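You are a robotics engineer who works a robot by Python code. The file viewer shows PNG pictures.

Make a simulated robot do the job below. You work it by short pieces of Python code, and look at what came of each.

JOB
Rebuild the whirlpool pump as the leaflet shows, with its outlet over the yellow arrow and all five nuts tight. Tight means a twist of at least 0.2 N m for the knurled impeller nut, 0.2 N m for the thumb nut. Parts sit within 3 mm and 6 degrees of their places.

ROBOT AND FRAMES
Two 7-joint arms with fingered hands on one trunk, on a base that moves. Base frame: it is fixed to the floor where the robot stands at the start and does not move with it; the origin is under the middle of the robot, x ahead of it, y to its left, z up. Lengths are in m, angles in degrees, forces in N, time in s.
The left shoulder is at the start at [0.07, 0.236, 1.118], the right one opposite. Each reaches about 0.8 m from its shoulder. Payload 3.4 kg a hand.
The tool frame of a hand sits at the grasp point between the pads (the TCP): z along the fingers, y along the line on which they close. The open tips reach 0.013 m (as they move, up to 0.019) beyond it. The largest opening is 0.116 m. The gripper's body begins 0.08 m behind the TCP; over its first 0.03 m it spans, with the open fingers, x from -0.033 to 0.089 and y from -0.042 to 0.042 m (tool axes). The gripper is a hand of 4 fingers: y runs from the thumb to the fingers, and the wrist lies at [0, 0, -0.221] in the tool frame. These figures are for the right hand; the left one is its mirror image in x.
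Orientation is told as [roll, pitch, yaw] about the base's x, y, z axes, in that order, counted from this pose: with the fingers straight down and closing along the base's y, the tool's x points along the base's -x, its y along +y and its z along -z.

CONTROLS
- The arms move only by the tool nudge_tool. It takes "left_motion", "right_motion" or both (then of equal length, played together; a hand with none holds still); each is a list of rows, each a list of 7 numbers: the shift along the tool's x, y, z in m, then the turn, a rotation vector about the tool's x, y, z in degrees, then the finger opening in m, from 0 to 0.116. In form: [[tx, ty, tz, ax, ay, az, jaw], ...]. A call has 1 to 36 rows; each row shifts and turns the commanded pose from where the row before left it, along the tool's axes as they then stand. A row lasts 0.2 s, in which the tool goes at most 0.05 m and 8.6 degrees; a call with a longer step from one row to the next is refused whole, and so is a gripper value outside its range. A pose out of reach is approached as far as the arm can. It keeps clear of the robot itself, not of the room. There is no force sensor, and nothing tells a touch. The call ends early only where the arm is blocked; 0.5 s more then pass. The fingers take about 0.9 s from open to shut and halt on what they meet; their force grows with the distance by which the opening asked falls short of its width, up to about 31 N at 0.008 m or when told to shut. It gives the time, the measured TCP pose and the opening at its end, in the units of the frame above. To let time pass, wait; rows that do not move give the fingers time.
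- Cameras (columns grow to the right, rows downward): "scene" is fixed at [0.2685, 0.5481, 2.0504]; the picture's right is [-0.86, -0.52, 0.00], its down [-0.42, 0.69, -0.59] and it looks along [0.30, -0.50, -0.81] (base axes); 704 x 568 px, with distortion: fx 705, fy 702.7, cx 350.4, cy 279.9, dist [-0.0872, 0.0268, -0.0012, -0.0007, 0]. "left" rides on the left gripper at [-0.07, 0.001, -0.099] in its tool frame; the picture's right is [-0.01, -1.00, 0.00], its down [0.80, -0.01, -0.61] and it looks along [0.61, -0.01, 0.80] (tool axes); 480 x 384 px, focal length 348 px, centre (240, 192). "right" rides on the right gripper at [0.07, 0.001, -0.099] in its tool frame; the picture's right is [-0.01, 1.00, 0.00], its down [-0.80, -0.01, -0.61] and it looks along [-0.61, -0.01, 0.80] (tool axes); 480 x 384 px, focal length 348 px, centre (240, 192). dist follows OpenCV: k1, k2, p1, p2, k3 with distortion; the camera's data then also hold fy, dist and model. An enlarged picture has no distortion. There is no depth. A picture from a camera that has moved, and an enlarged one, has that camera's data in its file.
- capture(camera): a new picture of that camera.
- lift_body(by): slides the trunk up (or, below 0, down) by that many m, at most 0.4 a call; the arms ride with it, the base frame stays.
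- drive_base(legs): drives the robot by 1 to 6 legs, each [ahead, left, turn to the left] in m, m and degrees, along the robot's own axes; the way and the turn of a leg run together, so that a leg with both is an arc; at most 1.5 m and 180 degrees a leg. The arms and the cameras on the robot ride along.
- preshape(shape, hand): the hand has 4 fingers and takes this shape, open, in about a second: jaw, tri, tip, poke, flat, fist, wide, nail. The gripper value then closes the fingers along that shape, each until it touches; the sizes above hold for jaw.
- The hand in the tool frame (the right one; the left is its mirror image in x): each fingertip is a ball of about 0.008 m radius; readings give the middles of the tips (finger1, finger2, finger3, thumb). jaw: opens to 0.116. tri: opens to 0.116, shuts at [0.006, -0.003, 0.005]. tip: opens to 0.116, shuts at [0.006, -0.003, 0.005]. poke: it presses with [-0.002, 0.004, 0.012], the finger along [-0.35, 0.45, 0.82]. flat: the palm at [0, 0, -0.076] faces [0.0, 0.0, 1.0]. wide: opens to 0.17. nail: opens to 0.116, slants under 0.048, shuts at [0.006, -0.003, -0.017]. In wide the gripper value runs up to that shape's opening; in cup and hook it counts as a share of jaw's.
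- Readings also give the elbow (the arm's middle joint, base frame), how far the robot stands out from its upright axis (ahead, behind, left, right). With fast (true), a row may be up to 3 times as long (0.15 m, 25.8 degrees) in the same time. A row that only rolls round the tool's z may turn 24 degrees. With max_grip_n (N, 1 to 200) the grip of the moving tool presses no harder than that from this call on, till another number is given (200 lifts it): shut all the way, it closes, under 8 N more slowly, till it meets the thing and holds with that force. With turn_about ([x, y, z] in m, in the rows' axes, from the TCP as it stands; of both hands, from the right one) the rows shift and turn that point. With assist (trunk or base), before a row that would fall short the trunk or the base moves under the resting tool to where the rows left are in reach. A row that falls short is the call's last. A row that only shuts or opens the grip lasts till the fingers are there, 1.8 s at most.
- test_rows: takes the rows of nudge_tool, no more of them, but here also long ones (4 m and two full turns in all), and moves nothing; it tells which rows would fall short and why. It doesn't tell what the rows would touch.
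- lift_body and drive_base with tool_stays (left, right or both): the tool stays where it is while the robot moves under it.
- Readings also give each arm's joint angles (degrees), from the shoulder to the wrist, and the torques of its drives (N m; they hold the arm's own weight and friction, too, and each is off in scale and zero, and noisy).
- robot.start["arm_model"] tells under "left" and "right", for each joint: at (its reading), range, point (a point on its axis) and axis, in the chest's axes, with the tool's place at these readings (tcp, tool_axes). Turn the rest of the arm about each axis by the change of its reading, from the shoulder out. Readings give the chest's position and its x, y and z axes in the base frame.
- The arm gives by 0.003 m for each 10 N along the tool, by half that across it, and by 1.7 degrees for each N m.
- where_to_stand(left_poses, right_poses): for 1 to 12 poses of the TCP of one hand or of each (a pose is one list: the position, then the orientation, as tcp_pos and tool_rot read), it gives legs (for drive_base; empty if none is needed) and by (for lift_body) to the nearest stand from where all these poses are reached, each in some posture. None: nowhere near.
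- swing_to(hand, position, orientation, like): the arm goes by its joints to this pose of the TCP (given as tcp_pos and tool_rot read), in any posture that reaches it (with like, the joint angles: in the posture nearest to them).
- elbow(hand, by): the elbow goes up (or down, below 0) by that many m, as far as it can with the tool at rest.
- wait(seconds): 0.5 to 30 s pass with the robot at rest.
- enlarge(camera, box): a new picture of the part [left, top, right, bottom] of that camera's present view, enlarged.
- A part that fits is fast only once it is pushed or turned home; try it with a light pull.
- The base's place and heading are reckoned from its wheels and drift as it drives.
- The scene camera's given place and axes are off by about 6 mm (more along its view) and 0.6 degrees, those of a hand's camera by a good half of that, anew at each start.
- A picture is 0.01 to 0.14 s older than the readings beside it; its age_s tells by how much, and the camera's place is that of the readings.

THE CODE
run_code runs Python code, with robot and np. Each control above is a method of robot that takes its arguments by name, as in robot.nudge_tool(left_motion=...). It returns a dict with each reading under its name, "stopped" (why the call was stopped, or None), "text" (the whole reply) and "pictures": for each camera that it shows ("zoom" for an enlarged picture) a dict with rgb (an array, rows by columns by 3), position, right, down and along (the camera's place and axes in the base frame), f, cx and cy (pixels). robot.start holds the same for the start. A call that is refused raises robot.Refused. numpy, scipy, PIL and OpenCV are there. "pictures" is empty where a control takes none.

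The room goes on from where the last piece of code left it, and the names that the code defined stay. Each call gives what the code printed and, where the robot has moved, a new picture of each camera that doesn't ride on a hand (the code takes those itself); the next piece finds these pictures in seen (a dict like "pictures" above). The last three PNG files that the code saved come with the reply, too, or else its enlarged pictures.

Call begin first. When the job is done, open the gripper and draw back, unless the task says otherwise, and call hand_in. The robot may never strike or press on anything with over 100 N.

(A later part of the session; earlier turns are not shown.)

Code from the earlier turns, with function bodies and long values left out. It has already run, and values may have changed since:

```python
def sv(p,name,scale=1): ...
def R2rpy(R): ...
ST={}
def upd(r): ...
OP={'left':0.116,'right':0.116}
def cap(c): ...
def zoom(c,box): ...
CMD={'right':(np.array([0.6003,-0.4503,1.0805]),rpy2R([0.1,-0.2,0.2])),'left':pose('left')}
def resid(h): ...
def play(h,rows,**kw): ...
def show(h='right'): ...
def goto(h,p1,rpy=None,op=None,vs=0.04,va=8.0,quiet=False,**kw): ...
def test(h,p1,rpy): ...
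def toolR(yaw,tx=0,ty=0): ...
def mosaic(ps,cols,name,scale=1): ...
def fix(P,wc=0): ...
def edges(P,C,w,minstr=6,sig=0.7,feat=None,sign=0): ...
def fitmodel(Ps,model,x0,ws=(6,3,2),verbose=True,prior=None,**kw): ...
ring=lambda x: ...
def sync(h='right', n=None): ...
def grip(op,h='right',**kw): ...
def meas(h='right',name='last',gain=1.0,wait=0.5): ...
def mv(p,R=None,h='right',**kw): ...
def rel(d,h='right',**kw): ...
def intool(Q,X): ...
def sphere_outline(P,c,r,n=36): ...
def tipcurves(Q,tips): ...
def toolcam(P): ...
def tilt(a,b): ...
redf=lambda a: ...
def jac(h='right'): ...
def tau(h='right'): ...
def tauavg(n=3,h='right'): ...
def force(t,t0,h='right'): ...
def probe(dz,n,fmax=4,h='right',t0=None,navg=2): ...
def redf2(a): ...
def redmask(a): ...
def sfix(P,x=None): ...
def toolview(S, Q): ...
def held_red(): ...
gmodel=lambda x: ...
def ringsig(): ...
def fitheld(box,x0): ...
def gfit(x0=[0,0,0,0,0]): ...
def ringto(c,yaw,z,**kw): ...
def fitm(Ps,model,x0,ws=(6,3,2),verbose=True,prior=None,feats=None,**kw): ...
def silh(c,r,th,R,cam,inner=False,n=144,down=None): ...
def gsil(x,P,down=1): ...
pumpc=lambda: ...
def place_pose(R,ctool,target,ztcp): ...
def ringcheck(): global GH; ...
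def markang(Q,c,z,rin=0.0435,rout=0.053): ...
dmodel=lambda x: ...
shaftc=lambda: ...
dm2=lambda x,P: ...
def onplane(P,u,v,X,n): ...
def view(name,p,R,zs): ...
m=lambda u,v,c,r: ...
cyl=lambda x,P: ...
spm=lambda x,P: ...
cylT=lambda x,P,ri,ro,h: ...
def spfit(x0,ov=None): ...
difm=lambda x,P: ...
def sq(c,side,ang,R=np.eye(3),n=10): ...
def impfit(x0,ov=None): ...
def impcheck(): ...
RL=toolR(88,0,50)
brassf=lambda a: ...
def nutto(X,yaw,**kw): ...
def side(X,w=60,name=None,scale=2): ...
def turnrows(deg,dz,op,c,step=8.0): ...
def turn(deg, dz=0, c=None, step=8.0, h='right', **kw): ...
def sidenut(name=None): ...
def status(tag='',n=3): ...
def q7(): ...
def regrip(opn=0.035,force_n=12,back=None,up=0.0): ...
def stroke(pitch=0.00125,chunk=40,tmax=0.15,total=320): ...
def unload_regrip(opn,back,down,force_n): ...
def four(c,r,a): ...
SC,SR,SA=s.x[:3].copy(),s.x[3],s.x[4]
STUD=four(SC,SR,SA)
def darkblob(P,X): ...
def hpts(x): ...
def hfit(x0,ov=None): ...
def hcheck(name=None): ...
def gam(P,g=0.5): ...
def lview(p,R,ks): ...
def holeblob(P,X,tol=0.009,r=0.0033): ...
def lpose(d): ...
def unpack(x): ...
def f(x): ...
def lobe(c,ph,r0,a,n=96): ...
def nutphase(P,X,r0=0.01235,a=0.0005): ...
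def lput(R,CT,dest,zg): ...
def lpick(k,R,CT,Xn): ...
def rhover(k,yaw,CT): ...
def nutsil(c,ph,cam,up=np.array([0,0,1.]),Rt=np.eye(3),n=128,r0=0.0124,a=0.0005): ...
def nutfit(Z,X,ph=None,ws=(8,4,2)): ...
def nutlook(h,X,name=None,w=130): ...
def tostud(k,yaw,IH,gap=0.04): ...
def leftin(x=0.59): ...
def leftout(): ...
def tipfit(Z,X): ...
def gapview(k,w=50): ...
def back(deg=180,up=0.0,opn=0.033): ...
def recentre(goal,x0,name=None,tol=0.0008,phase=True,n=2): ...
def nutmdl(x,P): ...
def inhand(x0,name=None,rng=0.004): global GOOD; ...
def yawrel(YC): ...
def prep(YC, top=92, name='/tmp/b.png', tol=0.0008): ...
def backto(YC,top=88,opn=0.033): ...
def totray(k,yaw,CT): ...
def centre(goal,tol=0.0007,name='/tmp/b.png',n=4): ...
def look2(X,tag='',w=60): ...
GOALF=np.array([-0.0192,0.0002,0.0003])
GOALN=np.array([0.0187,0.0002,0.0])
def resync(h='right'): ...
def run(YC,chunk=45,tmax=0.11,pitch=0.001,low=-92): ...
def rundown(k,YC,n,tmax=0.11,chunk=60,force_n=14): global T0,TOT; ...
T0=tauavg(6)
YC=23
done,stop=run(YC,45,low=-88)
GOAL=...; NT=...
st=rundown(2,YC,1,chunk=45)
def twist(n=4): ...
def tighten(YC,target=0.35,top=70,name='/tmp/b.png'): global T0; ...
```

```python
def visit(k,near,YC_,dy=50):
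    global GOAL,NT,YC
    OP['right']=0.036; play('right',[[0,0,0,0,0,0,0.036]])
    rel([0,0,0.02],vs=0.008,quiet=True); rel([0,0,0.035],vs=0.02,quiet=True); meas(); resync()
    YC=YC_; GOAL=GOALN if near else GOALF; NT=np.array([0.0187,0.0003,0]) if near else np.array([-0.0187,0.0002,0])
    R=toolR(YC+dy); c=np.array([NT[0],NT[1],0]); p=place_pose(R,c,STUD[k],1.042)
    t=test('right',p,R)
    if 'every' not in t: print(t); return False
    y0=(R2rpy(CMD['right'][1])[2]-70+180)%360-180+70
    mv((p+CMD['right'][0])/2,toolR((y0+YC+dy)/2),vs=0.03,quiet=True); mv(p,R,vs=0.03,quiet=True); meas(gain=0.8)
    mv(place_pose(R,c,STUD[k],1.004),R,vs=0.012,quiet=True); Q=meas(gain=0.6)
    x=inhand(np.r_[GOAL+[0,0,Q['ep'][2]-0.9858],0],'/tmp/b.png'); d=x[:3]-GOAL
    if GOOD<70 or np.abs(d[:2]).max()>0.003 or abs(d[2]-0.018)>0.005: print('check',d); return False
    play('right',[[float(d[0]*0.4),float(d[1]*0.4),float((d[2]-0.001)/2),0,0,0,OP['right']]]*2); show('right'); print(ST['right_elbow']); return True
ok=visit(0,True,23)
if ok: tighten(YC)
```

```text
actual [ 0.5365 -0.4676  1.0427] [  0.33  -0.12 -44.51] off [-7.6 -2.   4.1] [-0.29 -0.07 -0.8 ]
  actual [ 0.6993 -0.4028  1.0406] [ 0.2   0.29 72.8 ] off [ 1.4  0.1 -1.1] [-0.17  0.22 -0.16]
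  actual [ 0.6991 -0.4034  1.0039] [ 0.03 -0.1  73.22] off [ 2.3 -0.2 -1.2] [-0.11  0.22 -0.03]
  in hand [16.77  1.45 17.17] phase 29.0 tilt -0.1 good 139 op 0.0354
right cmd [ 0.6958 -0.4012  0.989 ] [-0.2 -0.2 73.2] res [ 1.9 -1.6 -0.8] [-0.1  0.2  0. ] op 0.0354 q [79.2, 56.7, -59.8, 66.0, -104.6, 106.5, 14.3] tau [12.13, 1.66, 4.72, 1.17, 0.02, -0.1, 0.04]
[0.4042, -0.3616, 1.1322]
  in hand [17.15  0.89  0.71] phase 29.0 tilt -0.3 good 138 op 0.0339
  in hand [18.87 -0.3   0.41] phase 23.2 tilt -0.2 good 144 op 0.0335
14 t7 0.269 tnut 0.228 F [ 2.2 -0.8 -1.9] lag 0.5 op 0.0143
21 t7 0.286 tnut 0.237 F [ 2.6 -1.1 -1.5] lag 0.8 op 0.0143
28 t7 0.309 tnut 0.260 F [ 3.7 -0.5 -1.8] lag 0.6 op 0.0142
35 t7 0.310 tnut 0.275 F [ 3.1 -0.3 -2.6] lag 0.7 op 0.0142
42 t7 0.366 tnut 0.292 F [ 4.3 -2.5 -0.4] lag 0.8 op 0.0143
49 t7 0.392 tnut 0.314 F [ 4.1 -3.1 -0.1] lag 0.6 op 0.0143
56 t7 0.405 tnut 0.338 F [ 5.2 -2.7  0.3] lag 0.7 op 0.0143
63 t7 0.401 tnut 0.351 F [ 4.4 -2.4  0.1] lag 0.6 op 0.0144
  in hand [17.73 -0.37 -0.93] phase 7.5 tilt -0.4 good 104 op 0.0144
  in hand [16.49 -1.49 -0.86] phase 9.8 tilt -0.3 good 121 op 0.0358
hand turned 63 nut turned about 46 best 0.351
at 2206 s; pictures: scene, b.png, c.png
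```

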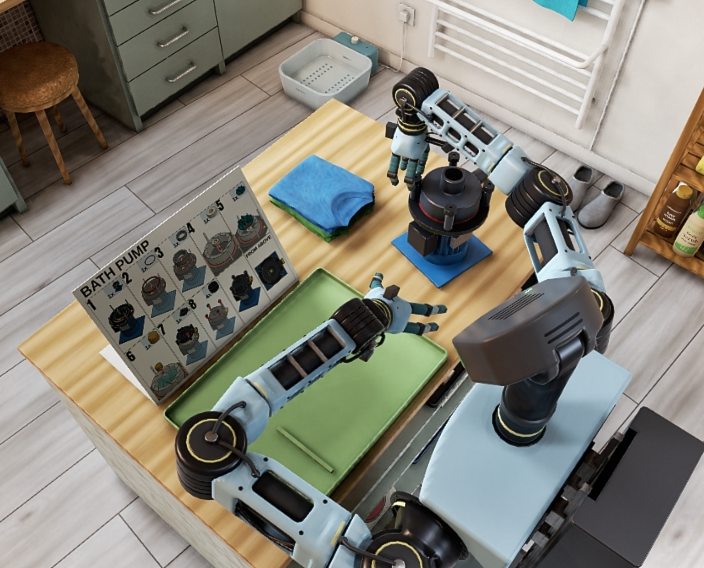

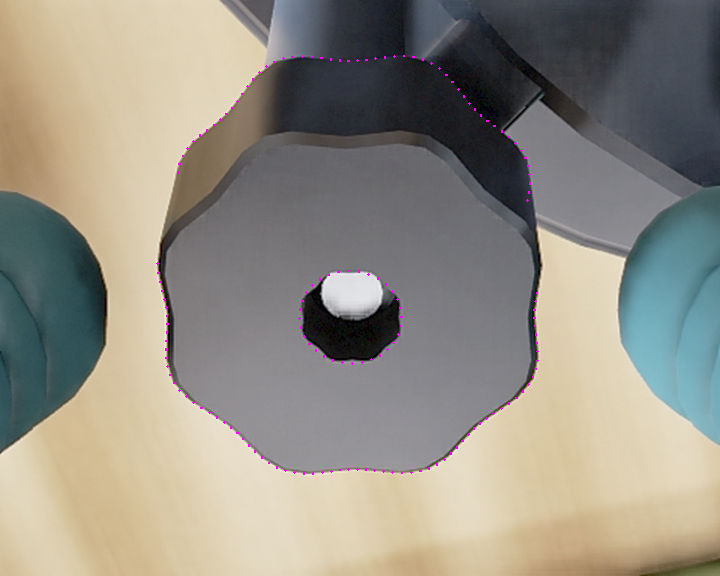

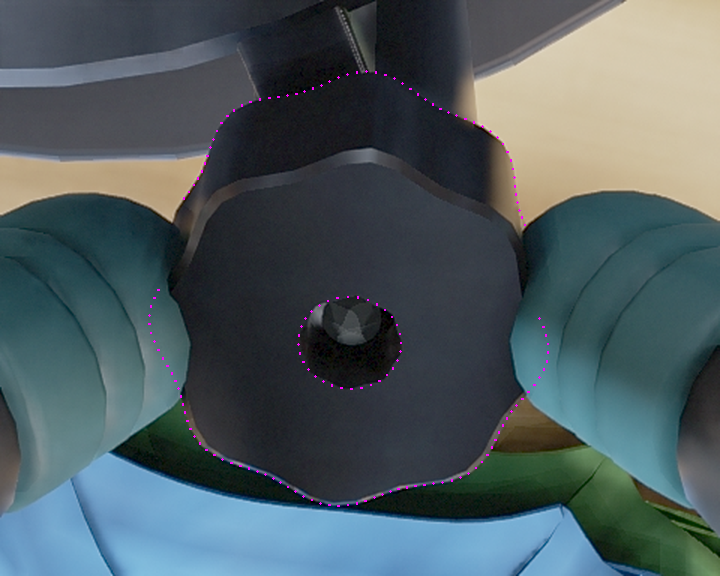

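```python
def visit(k,near,YC_,dy=50):
    global GOAL,NT,YC
    OP['right']=0.036; play('right',[[0,0,0,0,0,0,0.036]])
    rel([0,0,0.02],vs=0.008,quiet=True); rel([0,0,0.012],vs=0.02,quiet=True)
    if ST['right_elbow'][2]<1.165: upd(robot.elbow(hand='right',by=0.045)); show('right')
    rel([0,0,0.023],vs=0.02,quiet=True); meas(); resync()
    YC=YC_; GOAL=GOALN if near else GOALF; NT=np.array([0.0187,0.0003,0]) if near else np.array([-0.0187,0.0002,0])
    R=toolR(YC+dy); c=np.array([NT[0],NT[1],0]); p=place_pose(R,c,STUD[k],1.042)
    t=test('right',p,R)
    if 'every' not in t: print(t); return False
    y0=(R2rpy(CMD['right'][1])[2]-70+180)%360-180+70
    mv((p+CMD['right'][0])/2,toolR((y0+YC+dy)/2),vs=0.03,quiet=True); mv(p,R,vs=0.03,quiet=True); meas(gain=0.8)
    mv(place_pose(R,c,STUD[k],1.004),R,vs=0.012,quiet=True); Q=meas(gain=0.6)
    x=inhand(np.r_[GOAL+[0,0,Q['ep'][2]-0.9858],0],'/tmp/b.png'); d=x[:3]-GOAL
    if GOOD<70 or np.abs(d[:2]).max()>0.003 or abs(d[2]-0.018)>0.005: print('check',d); return False
    play('right',[[float(d[0]*0.4),float(d[1]*0.4),float((d[2]-0.001)/2),0,0,0,OP['right']]]*2); show('right'); print(ST['right_elbow']); return True
ok=visit(1,True,113,65)
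if ok: tighten(YC,top=88)
```

```text
right cmd [ 0.7085 -0.4154  1.0202] [ 0.1 -0.2  7.7] res [ 1.1  0.8 -2. ] [ 0.2  0.4 -0.2] op 0.0376 q [82.7, 53.6, -63.0, 58.2, -105.1, 105.3, 75.9] tau [13.48, 1.36, 4.61, 0.71, -0.06, 0.1, -0.04]
  actual [ 0.7095 -0.4152  1.0423] [ 0.34 -0.04  7.56] off [ 1.   0.1 -0.8] [ 0.17  0.22 -0.11]
  actual [ 0.5724 -0.3814  1.0416] [  0.31   0.1  178.25] off [-0.6 -1.6 -0.3] [-0.25 -0.07  0.2 ]
  actual [ 0.5735 -0.38    1.0053] [  0.19  -0.02 178.17] off [-0.4 -1.9  0.5] [-0.37 -0.06  0.3 ]
  in hand [16.75  0.78 17.68] phase 30.4 tilt -0.1 good 132 op 0.0376
right cmd [ 0.5722 -0.3782  0.9876] [ -0.3  -0.1 177.8] res [-1.4  0.1  1.2] [-0.5 -0.1  0.4] op 0.0376 q [68.4, 86.0, -56.5, 104.3, -88.8, 101.9, -78.3] tau [6.91, 3.79, 5.61, -0.24, -0.03, -0.14, -0.03]
[0.271, -0.3989, 1.149]
  in hand [18.49  0.77  1.45] phase 30.4 tilt -0.2 good 135 op 0.0324
  in hand [19.54  0.12 -0.49] phase 22.5 tilt -0.2 good 138 op 0.0333
  in hand [18.91 -0.18 -0.45] phase 22.5 tilt -0.2 good 143 op 0.0333
14 t7 0.183 tnut 0.135 F [ 0.7  2.5 -3.1] lag 0.6 op 0.0159
28 t7 0.207 tnut 0.169 F [-0.6  3.1 -3.7] lag 0.7 op 0.0159
42 t7 0.230 tnut 0.213 F [-1.1  3.1 -3.6] lag 0.4 op 0.0156
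49 t7 0.207 tnut 0.203 F [-1.4  2.9 -3.5] lag 0.7 op 0.0156
56 t7 0.190 tnut 0.194 F [-1.7  3.5 -1.7] lag 0.7 op 0.0157
70 t7 0.203 tnut 0.236 F [-2.1  2.1 -4. ] lag 0.7 op 0.0157
77 t7 0.270 tnut 0.296 F [-1.6  4.  -6.2] lag 0.9 op 0.0156
84 t7 0.060 tnut 0.029 F [ 1.4 -3.  -6.3] lag 0.5 op 0.0158
  in hand [14.64  0.35 -0.35] phase 5.1 tilt 0.3 good 113 op 0.0158
  in hand [16.55  0.18  0.5 ] phase 8.3 tilt -0.4 good 130 op 0.034
hand turned 84 nut turned about 66 best 0.296
at 2250 s; pictures: scene, b.png, c.png
```

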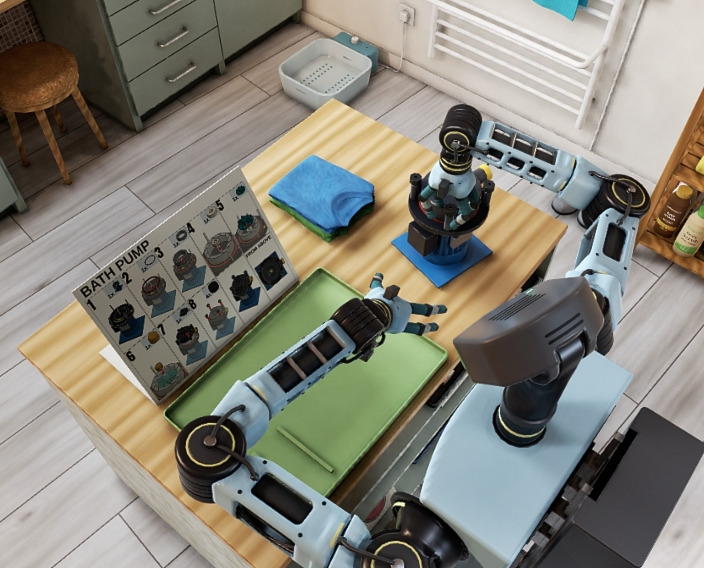

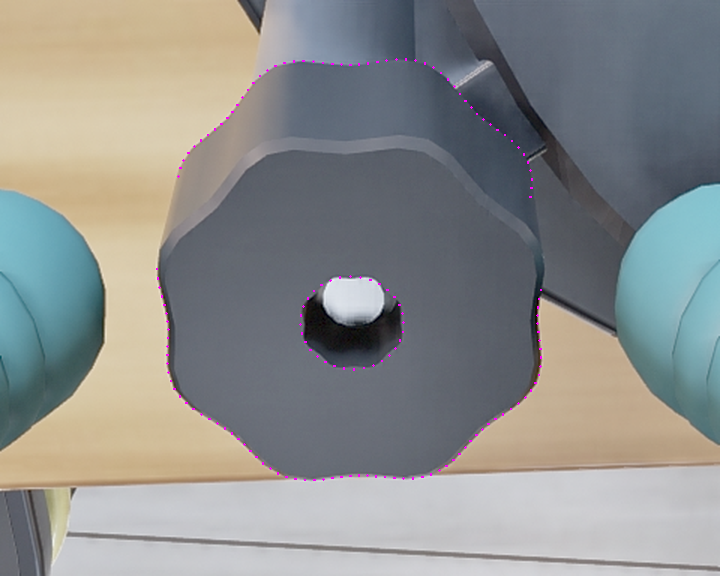

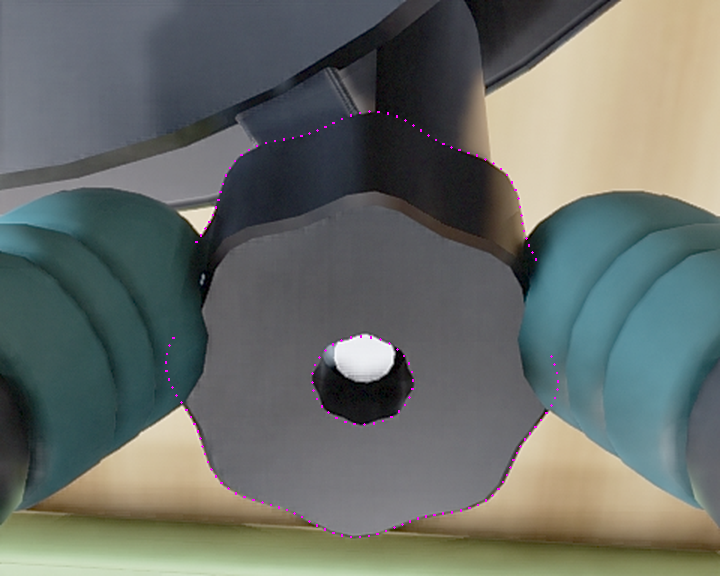

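```python
tighten(YC,top=45)
```

```text
in hand [16.5   0.3   0.23] phase 8.3 tilt -0.4 good 131 op 0.034
  in hand [17.61  0.3  -0.15] phase 22.2 tilt -0.2 good 141 op 0.034
  in hand [18.46  0.03 -0.05] phase 22.5 tilt -0.2 good 140 op 0.034
14 t7 0.325 tnut 0.272 F [ 0.8  3.3 -3. ] lag 1.0 op 0.0155
21 t7 0.387 tnut 0.320 F [ 1.3  4.2 -0.9] lag 0.9 op 0.0156
28 t7 0.403 tnut 0.321 F [ 2.3  4.7 -3.2] lag 1.4 op 0.0156
35 t7 0.399 tnut 0.366 F [ 1.   2.2 -0.6] lag 1.1 op 0.0155
  in hand [17.53  0.25 -0.64] phase 7.0 tilt -0.1 good 117 op 0.0155
  in hand [18.05 -0.75 -0.51] phase 9.2 tilt -0.0 good 143 op 0.0342
hand turned 35 nut turned about 18 best 0.366
at 2273 s; pictures: scene, b.png, c.png
```

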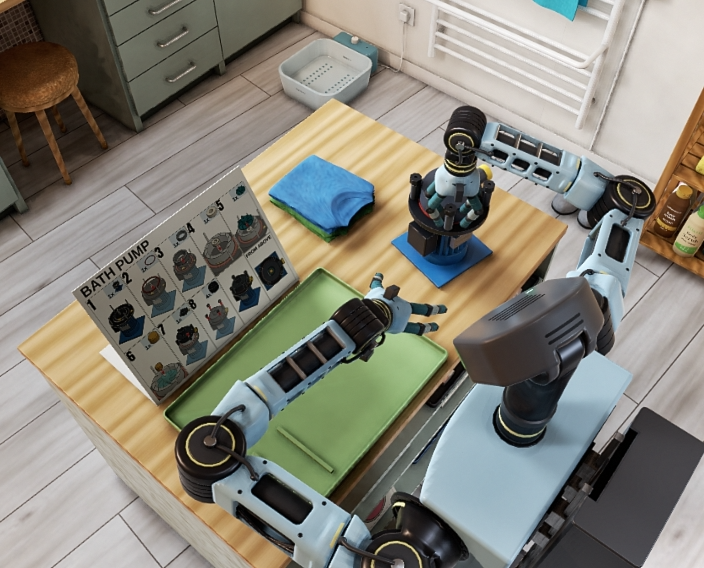

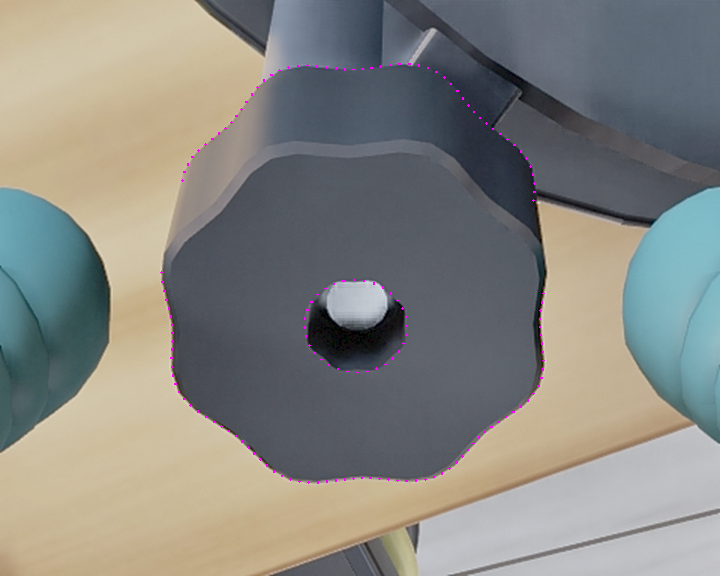

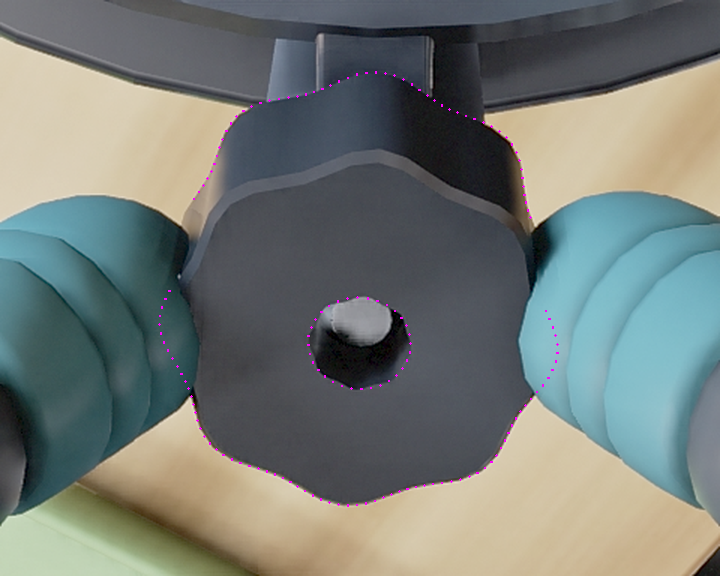

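```python
ok=visit(3,False,113,50)
if ok:
    b=tighten(YC,top=70)
    if b is not None and b<0.34: tighten(YC,top=45)
```

```text
right cmd [ 0.5822 -0.3609  1.0185] [ -0.1  -0.3 118.1] res [-0.9 -2.1 -0. ] [-0.1  0.1  0.4] op 0.0357 q [75.1, 83.1, -61.6, 104.0, -88.4, 103.9, -15.8] tau [8.36, 2.02, 5.84, -0.44, -0.02, 0.0, 0.01]
  actual [ 0.5812 -0.3648  1.0427] [  0.14  -0.21 118.46] off [-1.  -3.9  1.2] [-0.13  0.15  0.33]
  actual [ 0.6711 -0.5256  1.0415] [  0.09   0.11 163.01] off [ 1.3  0.3 -0.4] [-0.1  -0.07  0.01]
  actual [ 0.6687 -0.525   1.0044] [  0.1    0.08 163.02] off [ 0.8  0.9 -0.1] [-0.17 -0.1   0.02]
  in hand [-17.77   1.52  17.23] phase 21.9 tilt -0.5 good 140 op 0.0359
right cmd [ 0.669  -0.5277  0.9884] [ -0.1  -0.1 163. ] res [-0.7  2.5 -1.3] [-0.2 -0.1  0. ] op 0.0359 q [87.6, 52.8, -62.6, 33.7, -112.5, 102.3, -103.1] tau [12.52, 0.59, 3.14, 1.76, 0.05, -0.14, 0.05]
[0.4195, -0.3504, 1.1582]
  in hand [-17.99   0.28   1.03] phase 22.0 tilt -0.4 good 133 op 0.0348
  in hand [-19.19  -0.59   1.15] phase 22.0 tilt -0.4 good 135 op 0.0345
  in hand [-19.49  -0.01   0.08] phase 22.0 tilt -0.4 good 137 op 0.0345
14 t7 0.088 tnut 0.078 F [-1.6  0.3 -0.4] lag 0.4 op 0.0085
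28 t7 0.118 tnut 0.090 F [-1.5 -0.7 -2.3] lag 0.3 op 0.0084
42 t7 0.148 tnut 0.136 F [-1.5  1.3 -2.2] lag 0.2 op 0.0084
56 t7 0.205 tnut 0.156 F [-2.9  0.6 -2.1] lag 0.7 op 0.0084
70 t7 0.275 tnut 0.210 F [-3.5  0.8 -2.6] lag 0.5 op 0.0084
77 t7 0.292 tnut 0.252 F [-2.1 -0.7 -1.9] lag 0.3 op 0.0084
84 t7 0.247 tnut 0.240 F [-0.7 -1.7  0.8] lag 0.5 op 0.0084
91 t7 0.272 tnut 0.286 F [ 0.2 -1.9  1.3] lag 0.5 op 0.0084
98 t7 0.287 tnut 0.285 F [-0.7 -1.2  1.2] lag 0.7 op 0.0084
105 t7 0.315 tnut 0.290 F [-1.8 -0.4  0.7] lag 0.6 op 0.0084
112 t7 0.337 tnut 0.317 F [-1.8 -0.5 -0.8] lag 0.7 op 0.0084
119 t7 0.347 tnut 0.324 F [-1.4  0.4 -1.5] lag 0.7 op 0.0084
126 t7 0.371 tnut 0.337 F [-1.3  1.3 -2.1] lag 0.9 op 0.0084
133 t7 0.349 tnut 0.353 F [ 0.1 -0.2 -2. ] lag 0.5 op 0.0084
  in hand [-18.88   0.5   -0.45] phase 6.2 tilt -0.6 good 119 op 0.0084
  in hand [-18.53   0.84   0.4 ] phase 9.0 tilt -0.7 good 114 op 0.0331
hand turned 133 nut turned about 116 best 0.353
at 2343 s; pictures: scene, b.png, c.png
```

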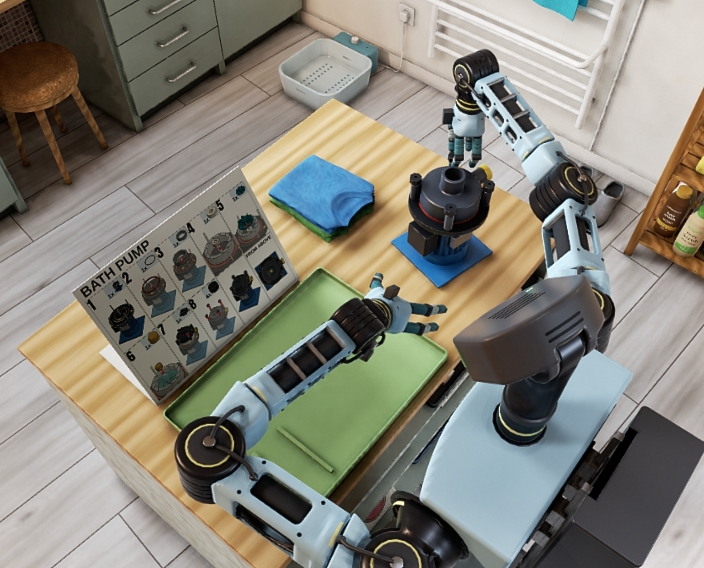

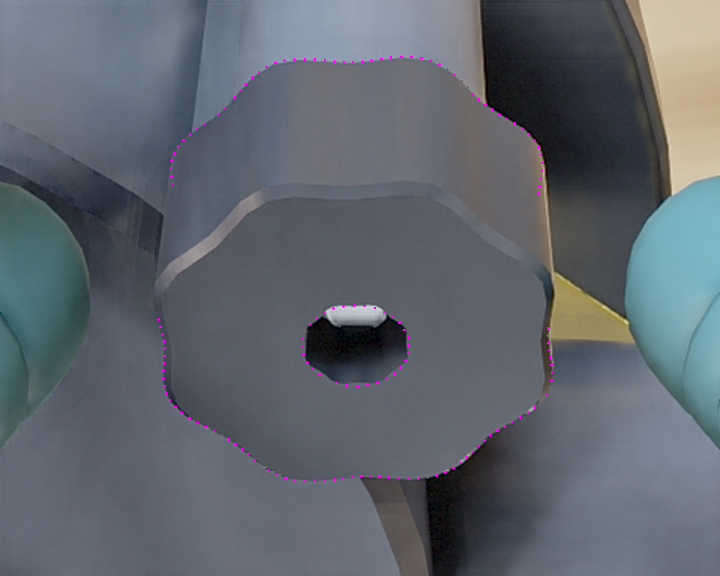

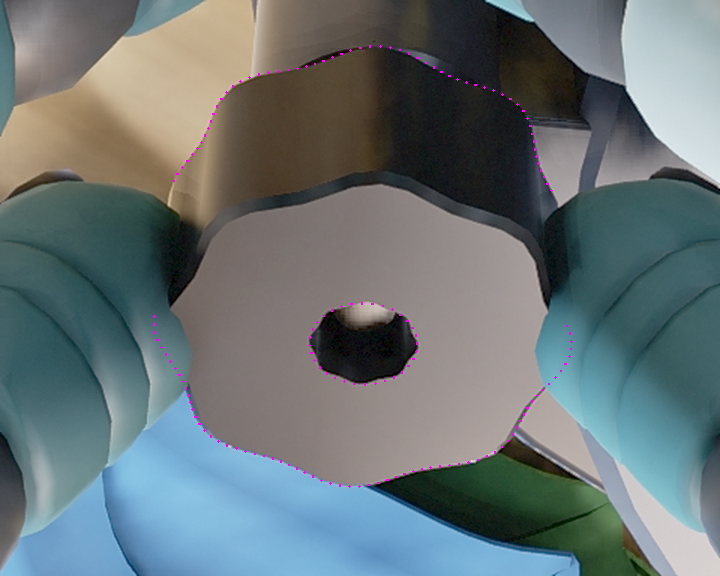

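```python
for k,near,yc in [(2,False,23),(0,True,23),(1,True,113)]:
    print('=== stud',k)
    if not visit(k,near,yc,25): break
    b=tighten(YC,target=0.31,top=45)
    if b is None: break
```

```text
=== stud 2
right cmd [ 0.6368 -0.5327  1.0188] [ 0.1  0.  34. ] res [ 0.5  1.4 -0.2] [-0.4 -0.   0. ] op 0.0347 q [85.0, 60.6, -58.2, 45.5, -112.1, 107.2, 28.7] tau [11.34, 1.09, 3.34, 1.42, -0.04, -0.03, 0.01]
  actual [ 0.6378 -0.532   1.043 ] [-0.05  0.23 34.02] off [1.  0.7 1.2] [-0.27  0.1   0.03]
  actual [ 0.5394 -0.496   1.0406] [-0.11 -0.02 48.  ] off [ 0.2 -1.3 -1.1] [-0.05 -0.08  0.  ]
  actual [ 0.5394 -0.4936  1.0035] [-0.07  0.05 48.05] off [ 0.3 -0.7 -1.4] [-0.1  -0.09  0.03]
  in hand [-17.94  -1.07  17.83] phase 11.6 tilt -0.1 good 118 op 0.0345
right cmd [ 0.539  -0.4946  0.9886] [ 0.1  0.  48. ] res [ 0.7 -0.8 -0.7] [-0.  -0.1  0. ] op 0.0345 q [70.7, 90.5, -60.3, 86.0, -90.7, 100.2, 29.4] tau [5.99, 3.82, 5.34, 0.15, -0.01, -0.07, -0.03]
[0.2517, -0.3972, 1.1571]
  in hand [-18.67   0.05   1.  ] phase 11.2 tilt -0.5 good 115 op 0.0339
  in hand [-18.92   0.95   0.03] phase 22.4 tilt -0.5 good 117 op 0.0333
  in hand [-19.08  -0.2    0.41] phase 22.6 tilt -0.5 good 114 op 0.0333
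14 t7 0.254 tnut 0.267 F [ 0.3 -0.7 -2.5] lag 0.6 op 0.0072
21 t7 0.314 tnut 0.362 F [ 1.7 -1.9 -0.1] lag 0.7 op 0.0072
  in hand [-19.39  -0.22  -0.54] phase 6.8 tilt -0.4 good 114 op 0.0072
  in hand [-18.96  -0.72   1.36] phase 9.4 tilt -0.0 good 118 op 0.0328
hand turned 21 nut turned about 4 best 0.362
=== stud 0
right cmd [ 0.5369 -0.4933  1.02  ] [ 0.1  0.  42.3] res [ 1.5 -0.7 -0.5] [ 0.4 -0.4 -0. ] op 0.0351 q [72.0, 89.3, -55.5, 84.7, -91.5, 106.1, 34.8] tau [6.26, 3.89, 5.41, -0.09, -0.04, 0.0, -0.02]
  actual [ 0.5369 -0.4941  1.0428] [ 0.08 -0.51 42.32] off [-0.  -0.8 -0.2] [ 0.36 -0.4  -0.02]
  actual [ 0.7063 -0.407   1.0387] [-0.04  0.45 47.82] off [ 1.3  0.  -2.6] [-0.29  0.22 -0.14]
  actual [ 0.7047 -0.4076  1.0046] [-0.07 -0.09 47.79] off [ 1.4 -0.3 -2.3] [-0.28  0.15 -0.26]
  in hand [17.31  0.54 17.79] phase 5.4 tilt -0.4 good 134 op 0.0353
right cmd [ 0.7039 -0.406   0.9899] [ 0.  -0.4 48.1] res [ 2.3  0.1 -1.3] [-0.2  0.1 -0.3] op 0.0353 q [78.9, 54.3, -57.7, 62.5, -107.3, 107.1, 37.8] tau [12.48, 1.14, 4.35, 1.32, -0.06, -0.07, 0.03]
[0.4134, -0.3553, 1.1321]
  in hand [18.12  1.1   1.78] phase 5.4 tilt -0.4 good 135 op 0.0349
  in hand [18.46 -0.46 -0.29] phase 22.5 tilt -0.3 good 141 op 0.0336
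  in hand [18.55 -0.38 -0.45] phase 22.7 tilt -0.2 good 141 op 0.0336
14 t7 0.288 tnut 0.307 F [-0.9  0.5 -4.8] lag 0.5 op 0.0149
21 t7 0.351 tnut 0.334 F [ 0.6 -0.6 -5. ] lag 0.7 op 0.0149
  in hand [18.43  0.08 -0.84] phase 8.1 tilt -0.1 good 120 op 0.0149
  in hand [18.64 -0.86  0.52] phase 10.9 tilt 0.0 good 142 op 0.0337
hand turned 21 nut turned about 5 best 0.334
=== stud 1
right cmd [ 0.7041 -0.4053  1.0203] [ 0.  -0.4 48.2] res [ 1.8  0.8 -2. ] [-0.1  0.2 -0. ] op 0.0361 q [86.6, 55.9, -69.5, 62.4, -100.0, 104.5, 38.5] tau [13.09, 0.24, 4.56, 0.47, -0.12, 0.08, -0.01]
  actual [ 0.7047 -0.4046  1.041 ] [ 0.11 -0.08 48.21] off [ 0.6  0.7 -2.3] [-0.15  0.24 -0.03]
  actual [ 0.577  -0.3671  1.0423] [ -0.08  -0.12 137.93] off [-0.9  0.4  0.2] [ 0.11  0.03 -0.06]
  actual [ 0.578  -0.3679  1.0035] [ -0.02   0.2  137.86] off [-1.   0.3 -0.1] [ 0.04 -0.07 -0.14]
  in hand [16.57  0.59 16.96] phase 28.9 tilt -0.5 good 142 op 0.0361
right cmd [ 0.5776 -0.3672  0.9878] [  0.1   0.1 138.1] res [-0.4 -0.4 -0.1] [ 0.  -0.  -0.3] op 0.0361 q [77.0, 85.1, -65.8, 105.4, -88.4, 101.0, -35.9] tau [7.09, 2.33, 5.71, -0.05, -0.02, -0.1, 0.03]
[0.2802, -0.3964, 1.1502]
  in hand [18.4   0.59  1.01] phase 28.8 tilt -0.6 good 136 op 0.0335
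  in hand [18.23 -0.97  0.2 ] phase 22.7 tilt -0.4 good 140 op 0.0336
  in hand [18.48 -0.27  0.16] phase 22.6 tilt -0.3 good 141 op 0.0336
14 t7 0.285 tnut 0.273 F [ 0.4  0.5 -3.2] lag 0.3 op 0.0138
21 t7 0.405 tnut 0.395 F [ 0.7 -0.3 -3.3] lag 0.5 op 0.0138
  in hand [17.53  0.57  0.22] phase 4.0 tilt -0.4 good 114 op 0.0138
  in hand [17.92  0.8   0.92] phase 6.7 tilt -0.6 good 140 op 0.0337
hand turned 21 nut turned about 1 best 0.395
at 2430 s; pictures: scene, b.png, c.png
```

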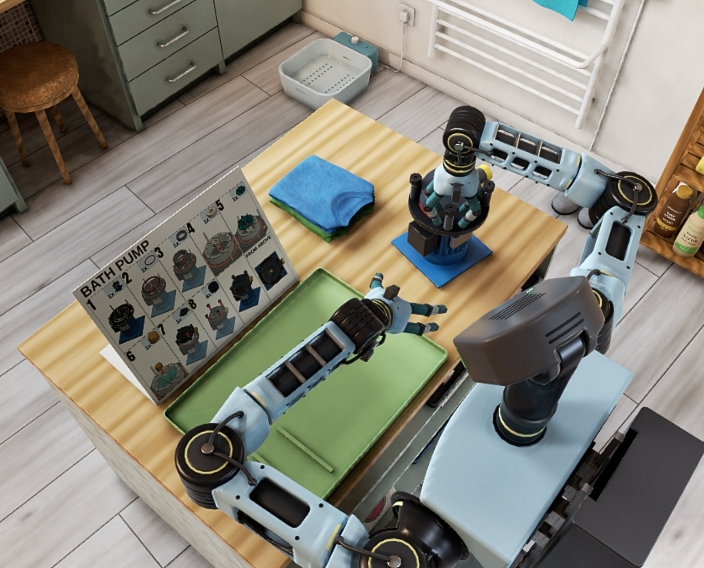

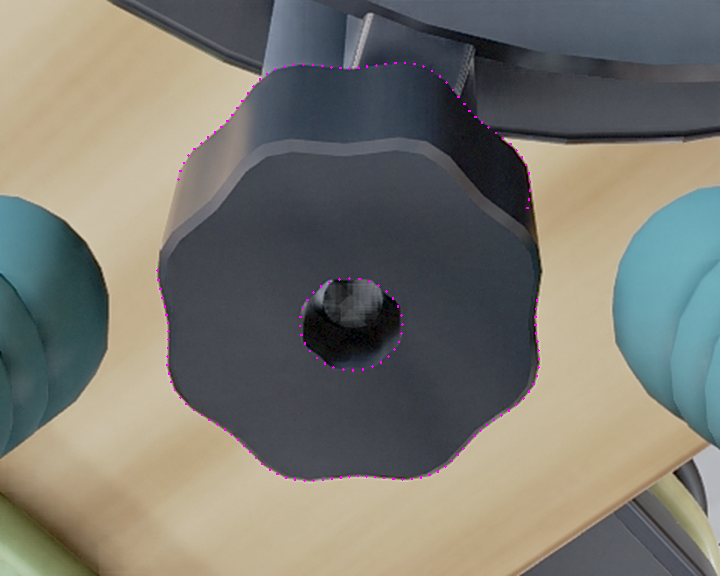

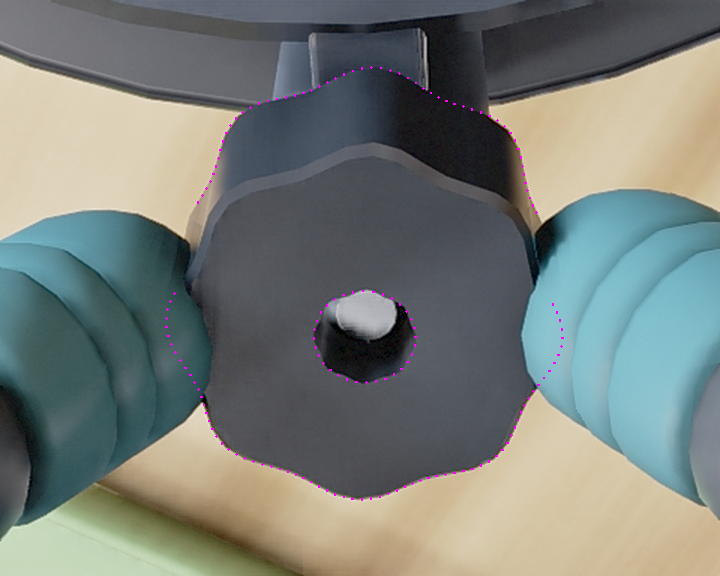

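```python
OP['right']=0.036; play('right',[[0,0,0,0,0,0,0.036]])
rel([0,0,0.02],vs=0.008,quiet=True); rel([0,0,0.012],vs=0.02,quiet=True)
upd(robot.elbow(hand='right',by=0.04)); rel([0,0,0.04],vs=0.02); meas(); resync()
R=toolR(90,0,25); p=np.array([SC[0],SC[1]+0.005,1.09]); print(R[:,2],test('right',p,R))
R=toolR(20,0,20); p=np.array([SC[0]+0.012,SC[1]+0.004,1.085]); t=test('right',p,R); print(t)
if 'every' in t:
    goto('right',CMD['right'][0]+[0,0,0.015],toolR(70),op=0.116,quiet=True); goto('right',p,R)
Q=meas(); sv({'rgb':gam(Q,0.8)},'/tmp/b.png',2)
goto('left',[0.60,-0.13,0.965],RL); ZL=side([SC[0],SC[1],0.955],210,'/tmp/a.png',2)
```

```text
right cmd [ 0.5838 -0.362   1.0589] [  0.    0.1 114.8] res [-1.1 -1.   0.8] [-0.3 -0.2  0. ] op 0.036 q [133.0, 79.6, -114.9, 100.3, -80.0, 105.7, -12.4] tau [7.72, -5.58, 5.64, -1.34, -0.13, 0.04, -0.01]
  actual [ 0.5822 -0.3632  1.0587] [  0.05   0.44 114.79] off [-1.5 -1.2 -0.2] [-0.31 -0.11  0.02]
[-0.     -0.4226 -0.9063] every row is in reach
every row is in reach
right cmd [ 0.6337 -0.4466  1.085 ] [ 0. 20. 20.] res [ 0.4  0.8 -0.6] [ 0.2 -0.  -0.1] op 0.1146 q [122.2, 48.4, -122.3, 50.1, -80.5, 114.7, 56.0] tau [12.15, -4.81, 3.63, -1.69, -0.26, 0.19, 0.05]
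  actual [ 0.6351 -0.446   1.0847] [ 0.15 19.94 20.09] off [ 1.4  0.5 -0.3] [ 0.15 -0.01  0.03]
left cmd [ 0.6   -0.13   0.965] [-0. 50. 88.] res [ 0.9 -0.4 -0.9] [-0.1  0.2  0.1] op 0.1147 q [85.5, 14.5, -93.5, 101.9, -100.3, 36.4, 96.7] tau [11.29, -0.14, 6.73, 0.23, -0.11, -0.61, -0.02]
at 2442 s; pictures: scene, b.png, a.png
```

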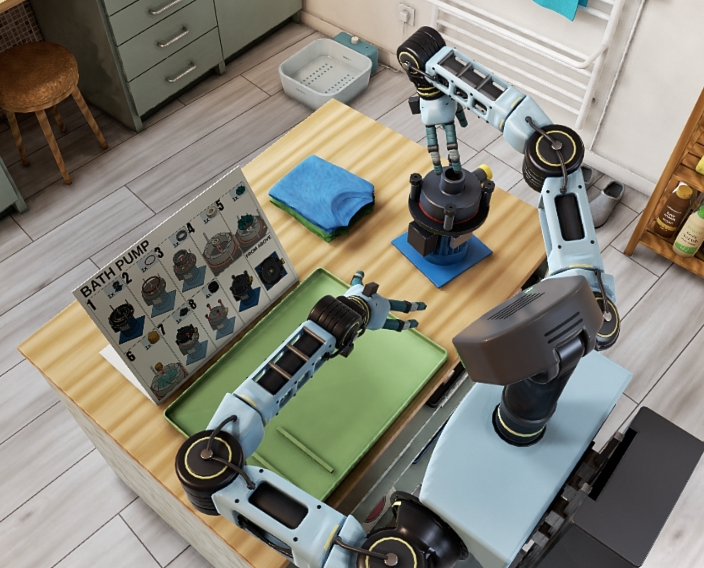

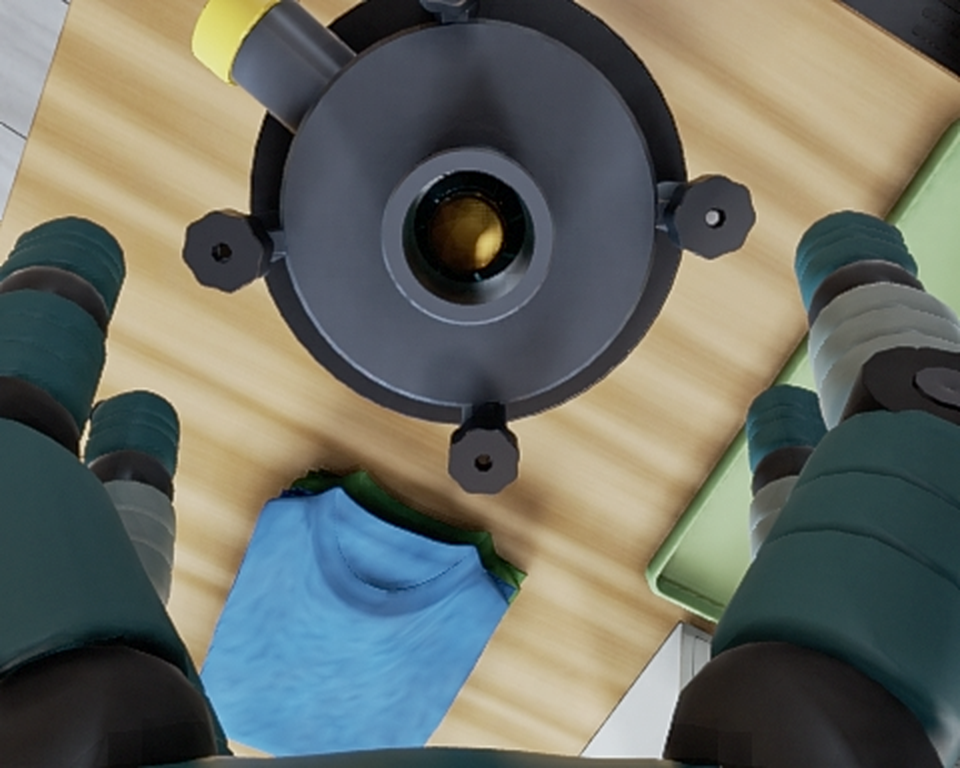

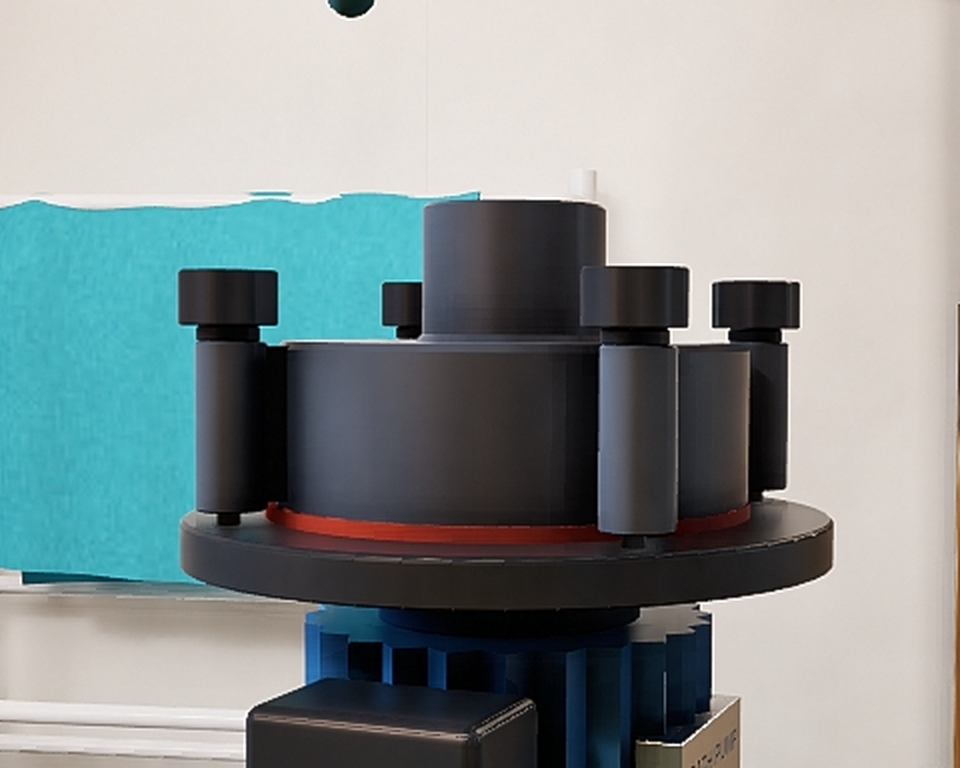

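```python
leftout()
goto('right',[0.61,-0.36,1.10],toolR(40),op=0.116); goto('right',[0.50,-0.14,1.10],toolR(60))
upd(robot.wait(seconds=2))
S=cap('scene'); mosaic([robot.start['pictures']['scene']['rgb'],S['rgb']],2,'/tmp/a.png',1.2)
sv(zoom('scene',[380,140,520,290]),'/tmp/b.png',1.3); print(ST['left_opening'],ST['right_opening'])
```

```text
left cmd [0.56 0.33 1.08] [-0. 30. 88.] res [ 0.8  1.1 -0.3] [0.  0.3 0.4] op 0.1147 q [94.4, 101.7, -67.0, 134.2, -48.9, 88.7, 45.9] tau [2.43, -1.16, 4.52, -2.34, 0.11, -0.29, 0.06]
right cmd [ 0.61 -0.36  1.1 ] [ 0.  0. 40.] res [0.6 1.6 1.9] [0.2 0.1 0. ] op 0.1146 q [135.1, 70.0, -115.6, 89.4, -75.3, 107.3, 60.2] tau [8.82, -5.89, 5.27, -1.34, -0.13, 0.02, -0.03]
right cmd [ 0.5  -0.14  1.1 ] [ 0.  0. 60.] res [1.3 2.8 1.3] [-0.2  0.2  0.1] op 0.1146 q [143.2, 66.0, -107.5, 130.9, -53.5, 100.5, 86.8] tau [6.09, -3.6, 4.04, -3.6, -0.01, -0.05, -0.04]
0.1147 0.1146
at 2452 s; pictures: scene, a.png, b.png
```

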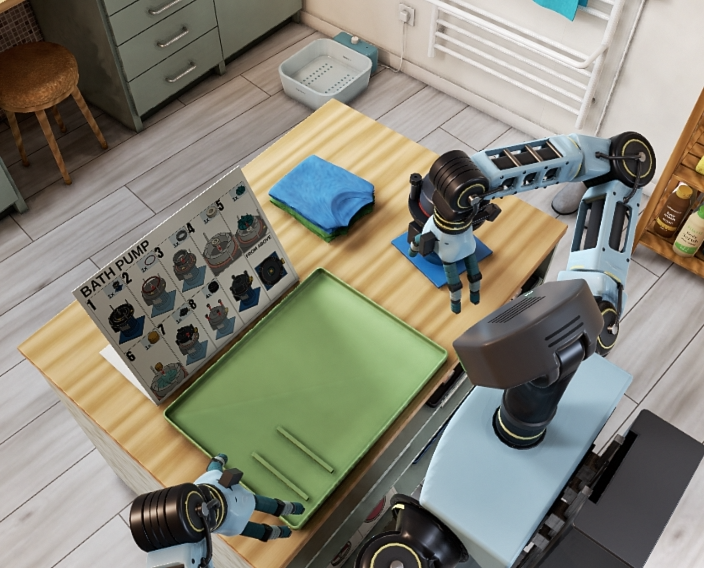

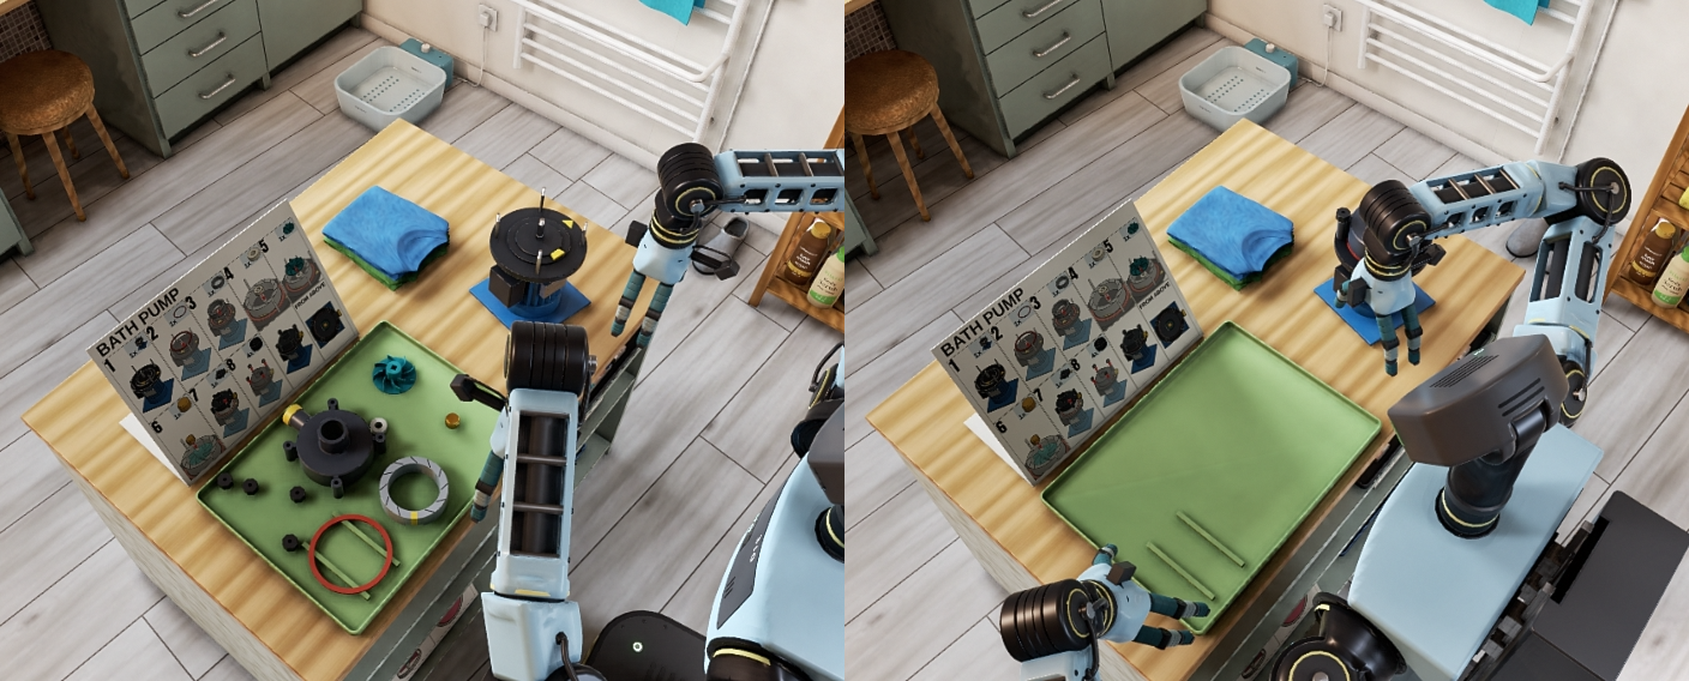

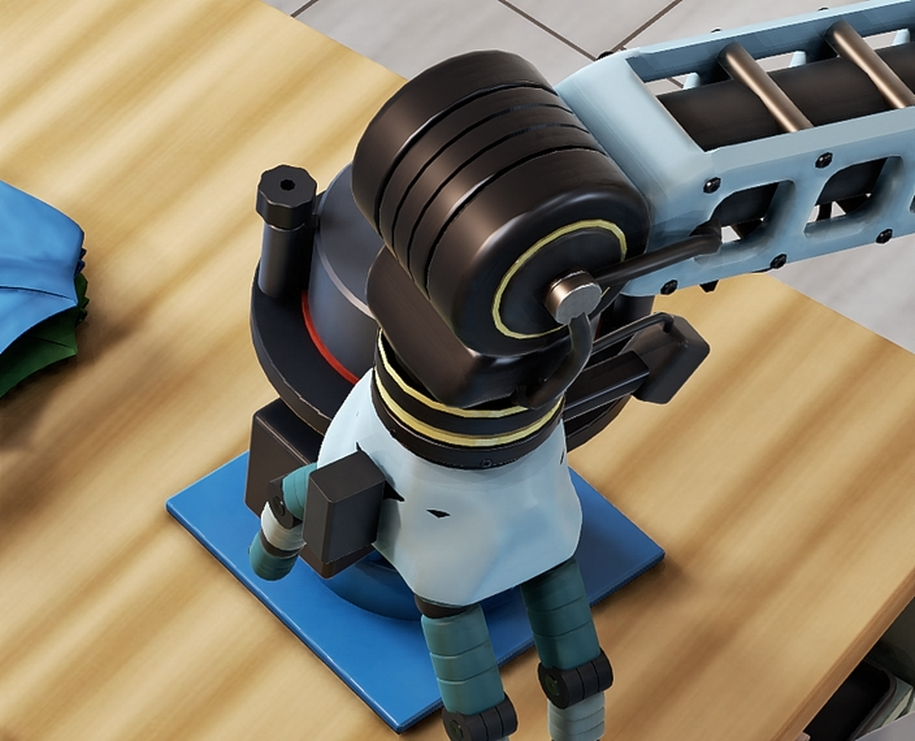

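```python
goto('right',[0.56,0.02,1.08],toolR(90))
sv(zoom('scene',[380,140,520,290]),'/tmp/b.png',1.3)
```

```text
right cmd [0.56 0.02 1.08] [ 0.  0. 90.] res [0.8 0.7 3.5] [-0.1  0.3 -0.1] op 0.1146 q [130.5, 29.7, -100.6, 114.0, -53.8, 86.1, 71.6] tau [9.33, 0.56, 4.38, -3.33, -0.11, 0.07, -0.03]
at 2454 s; pictures: scene, b.png
```

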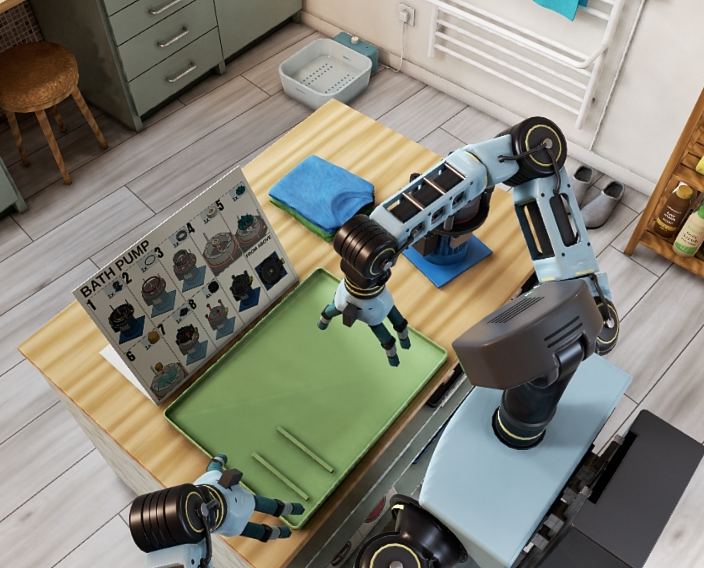

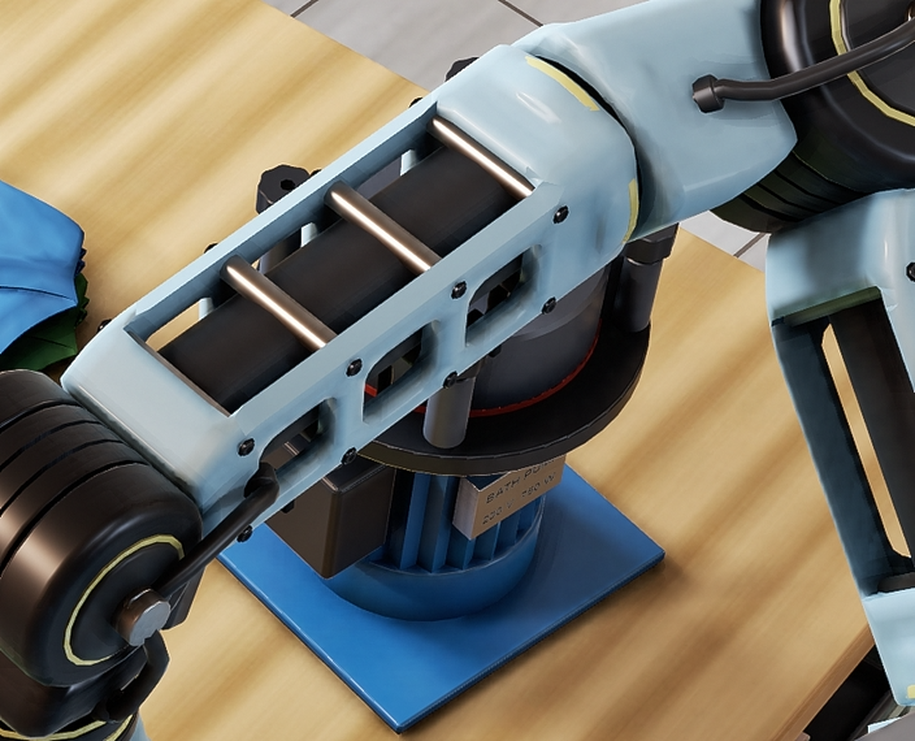

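Request:
hand_in()

```text
Handed in.
```

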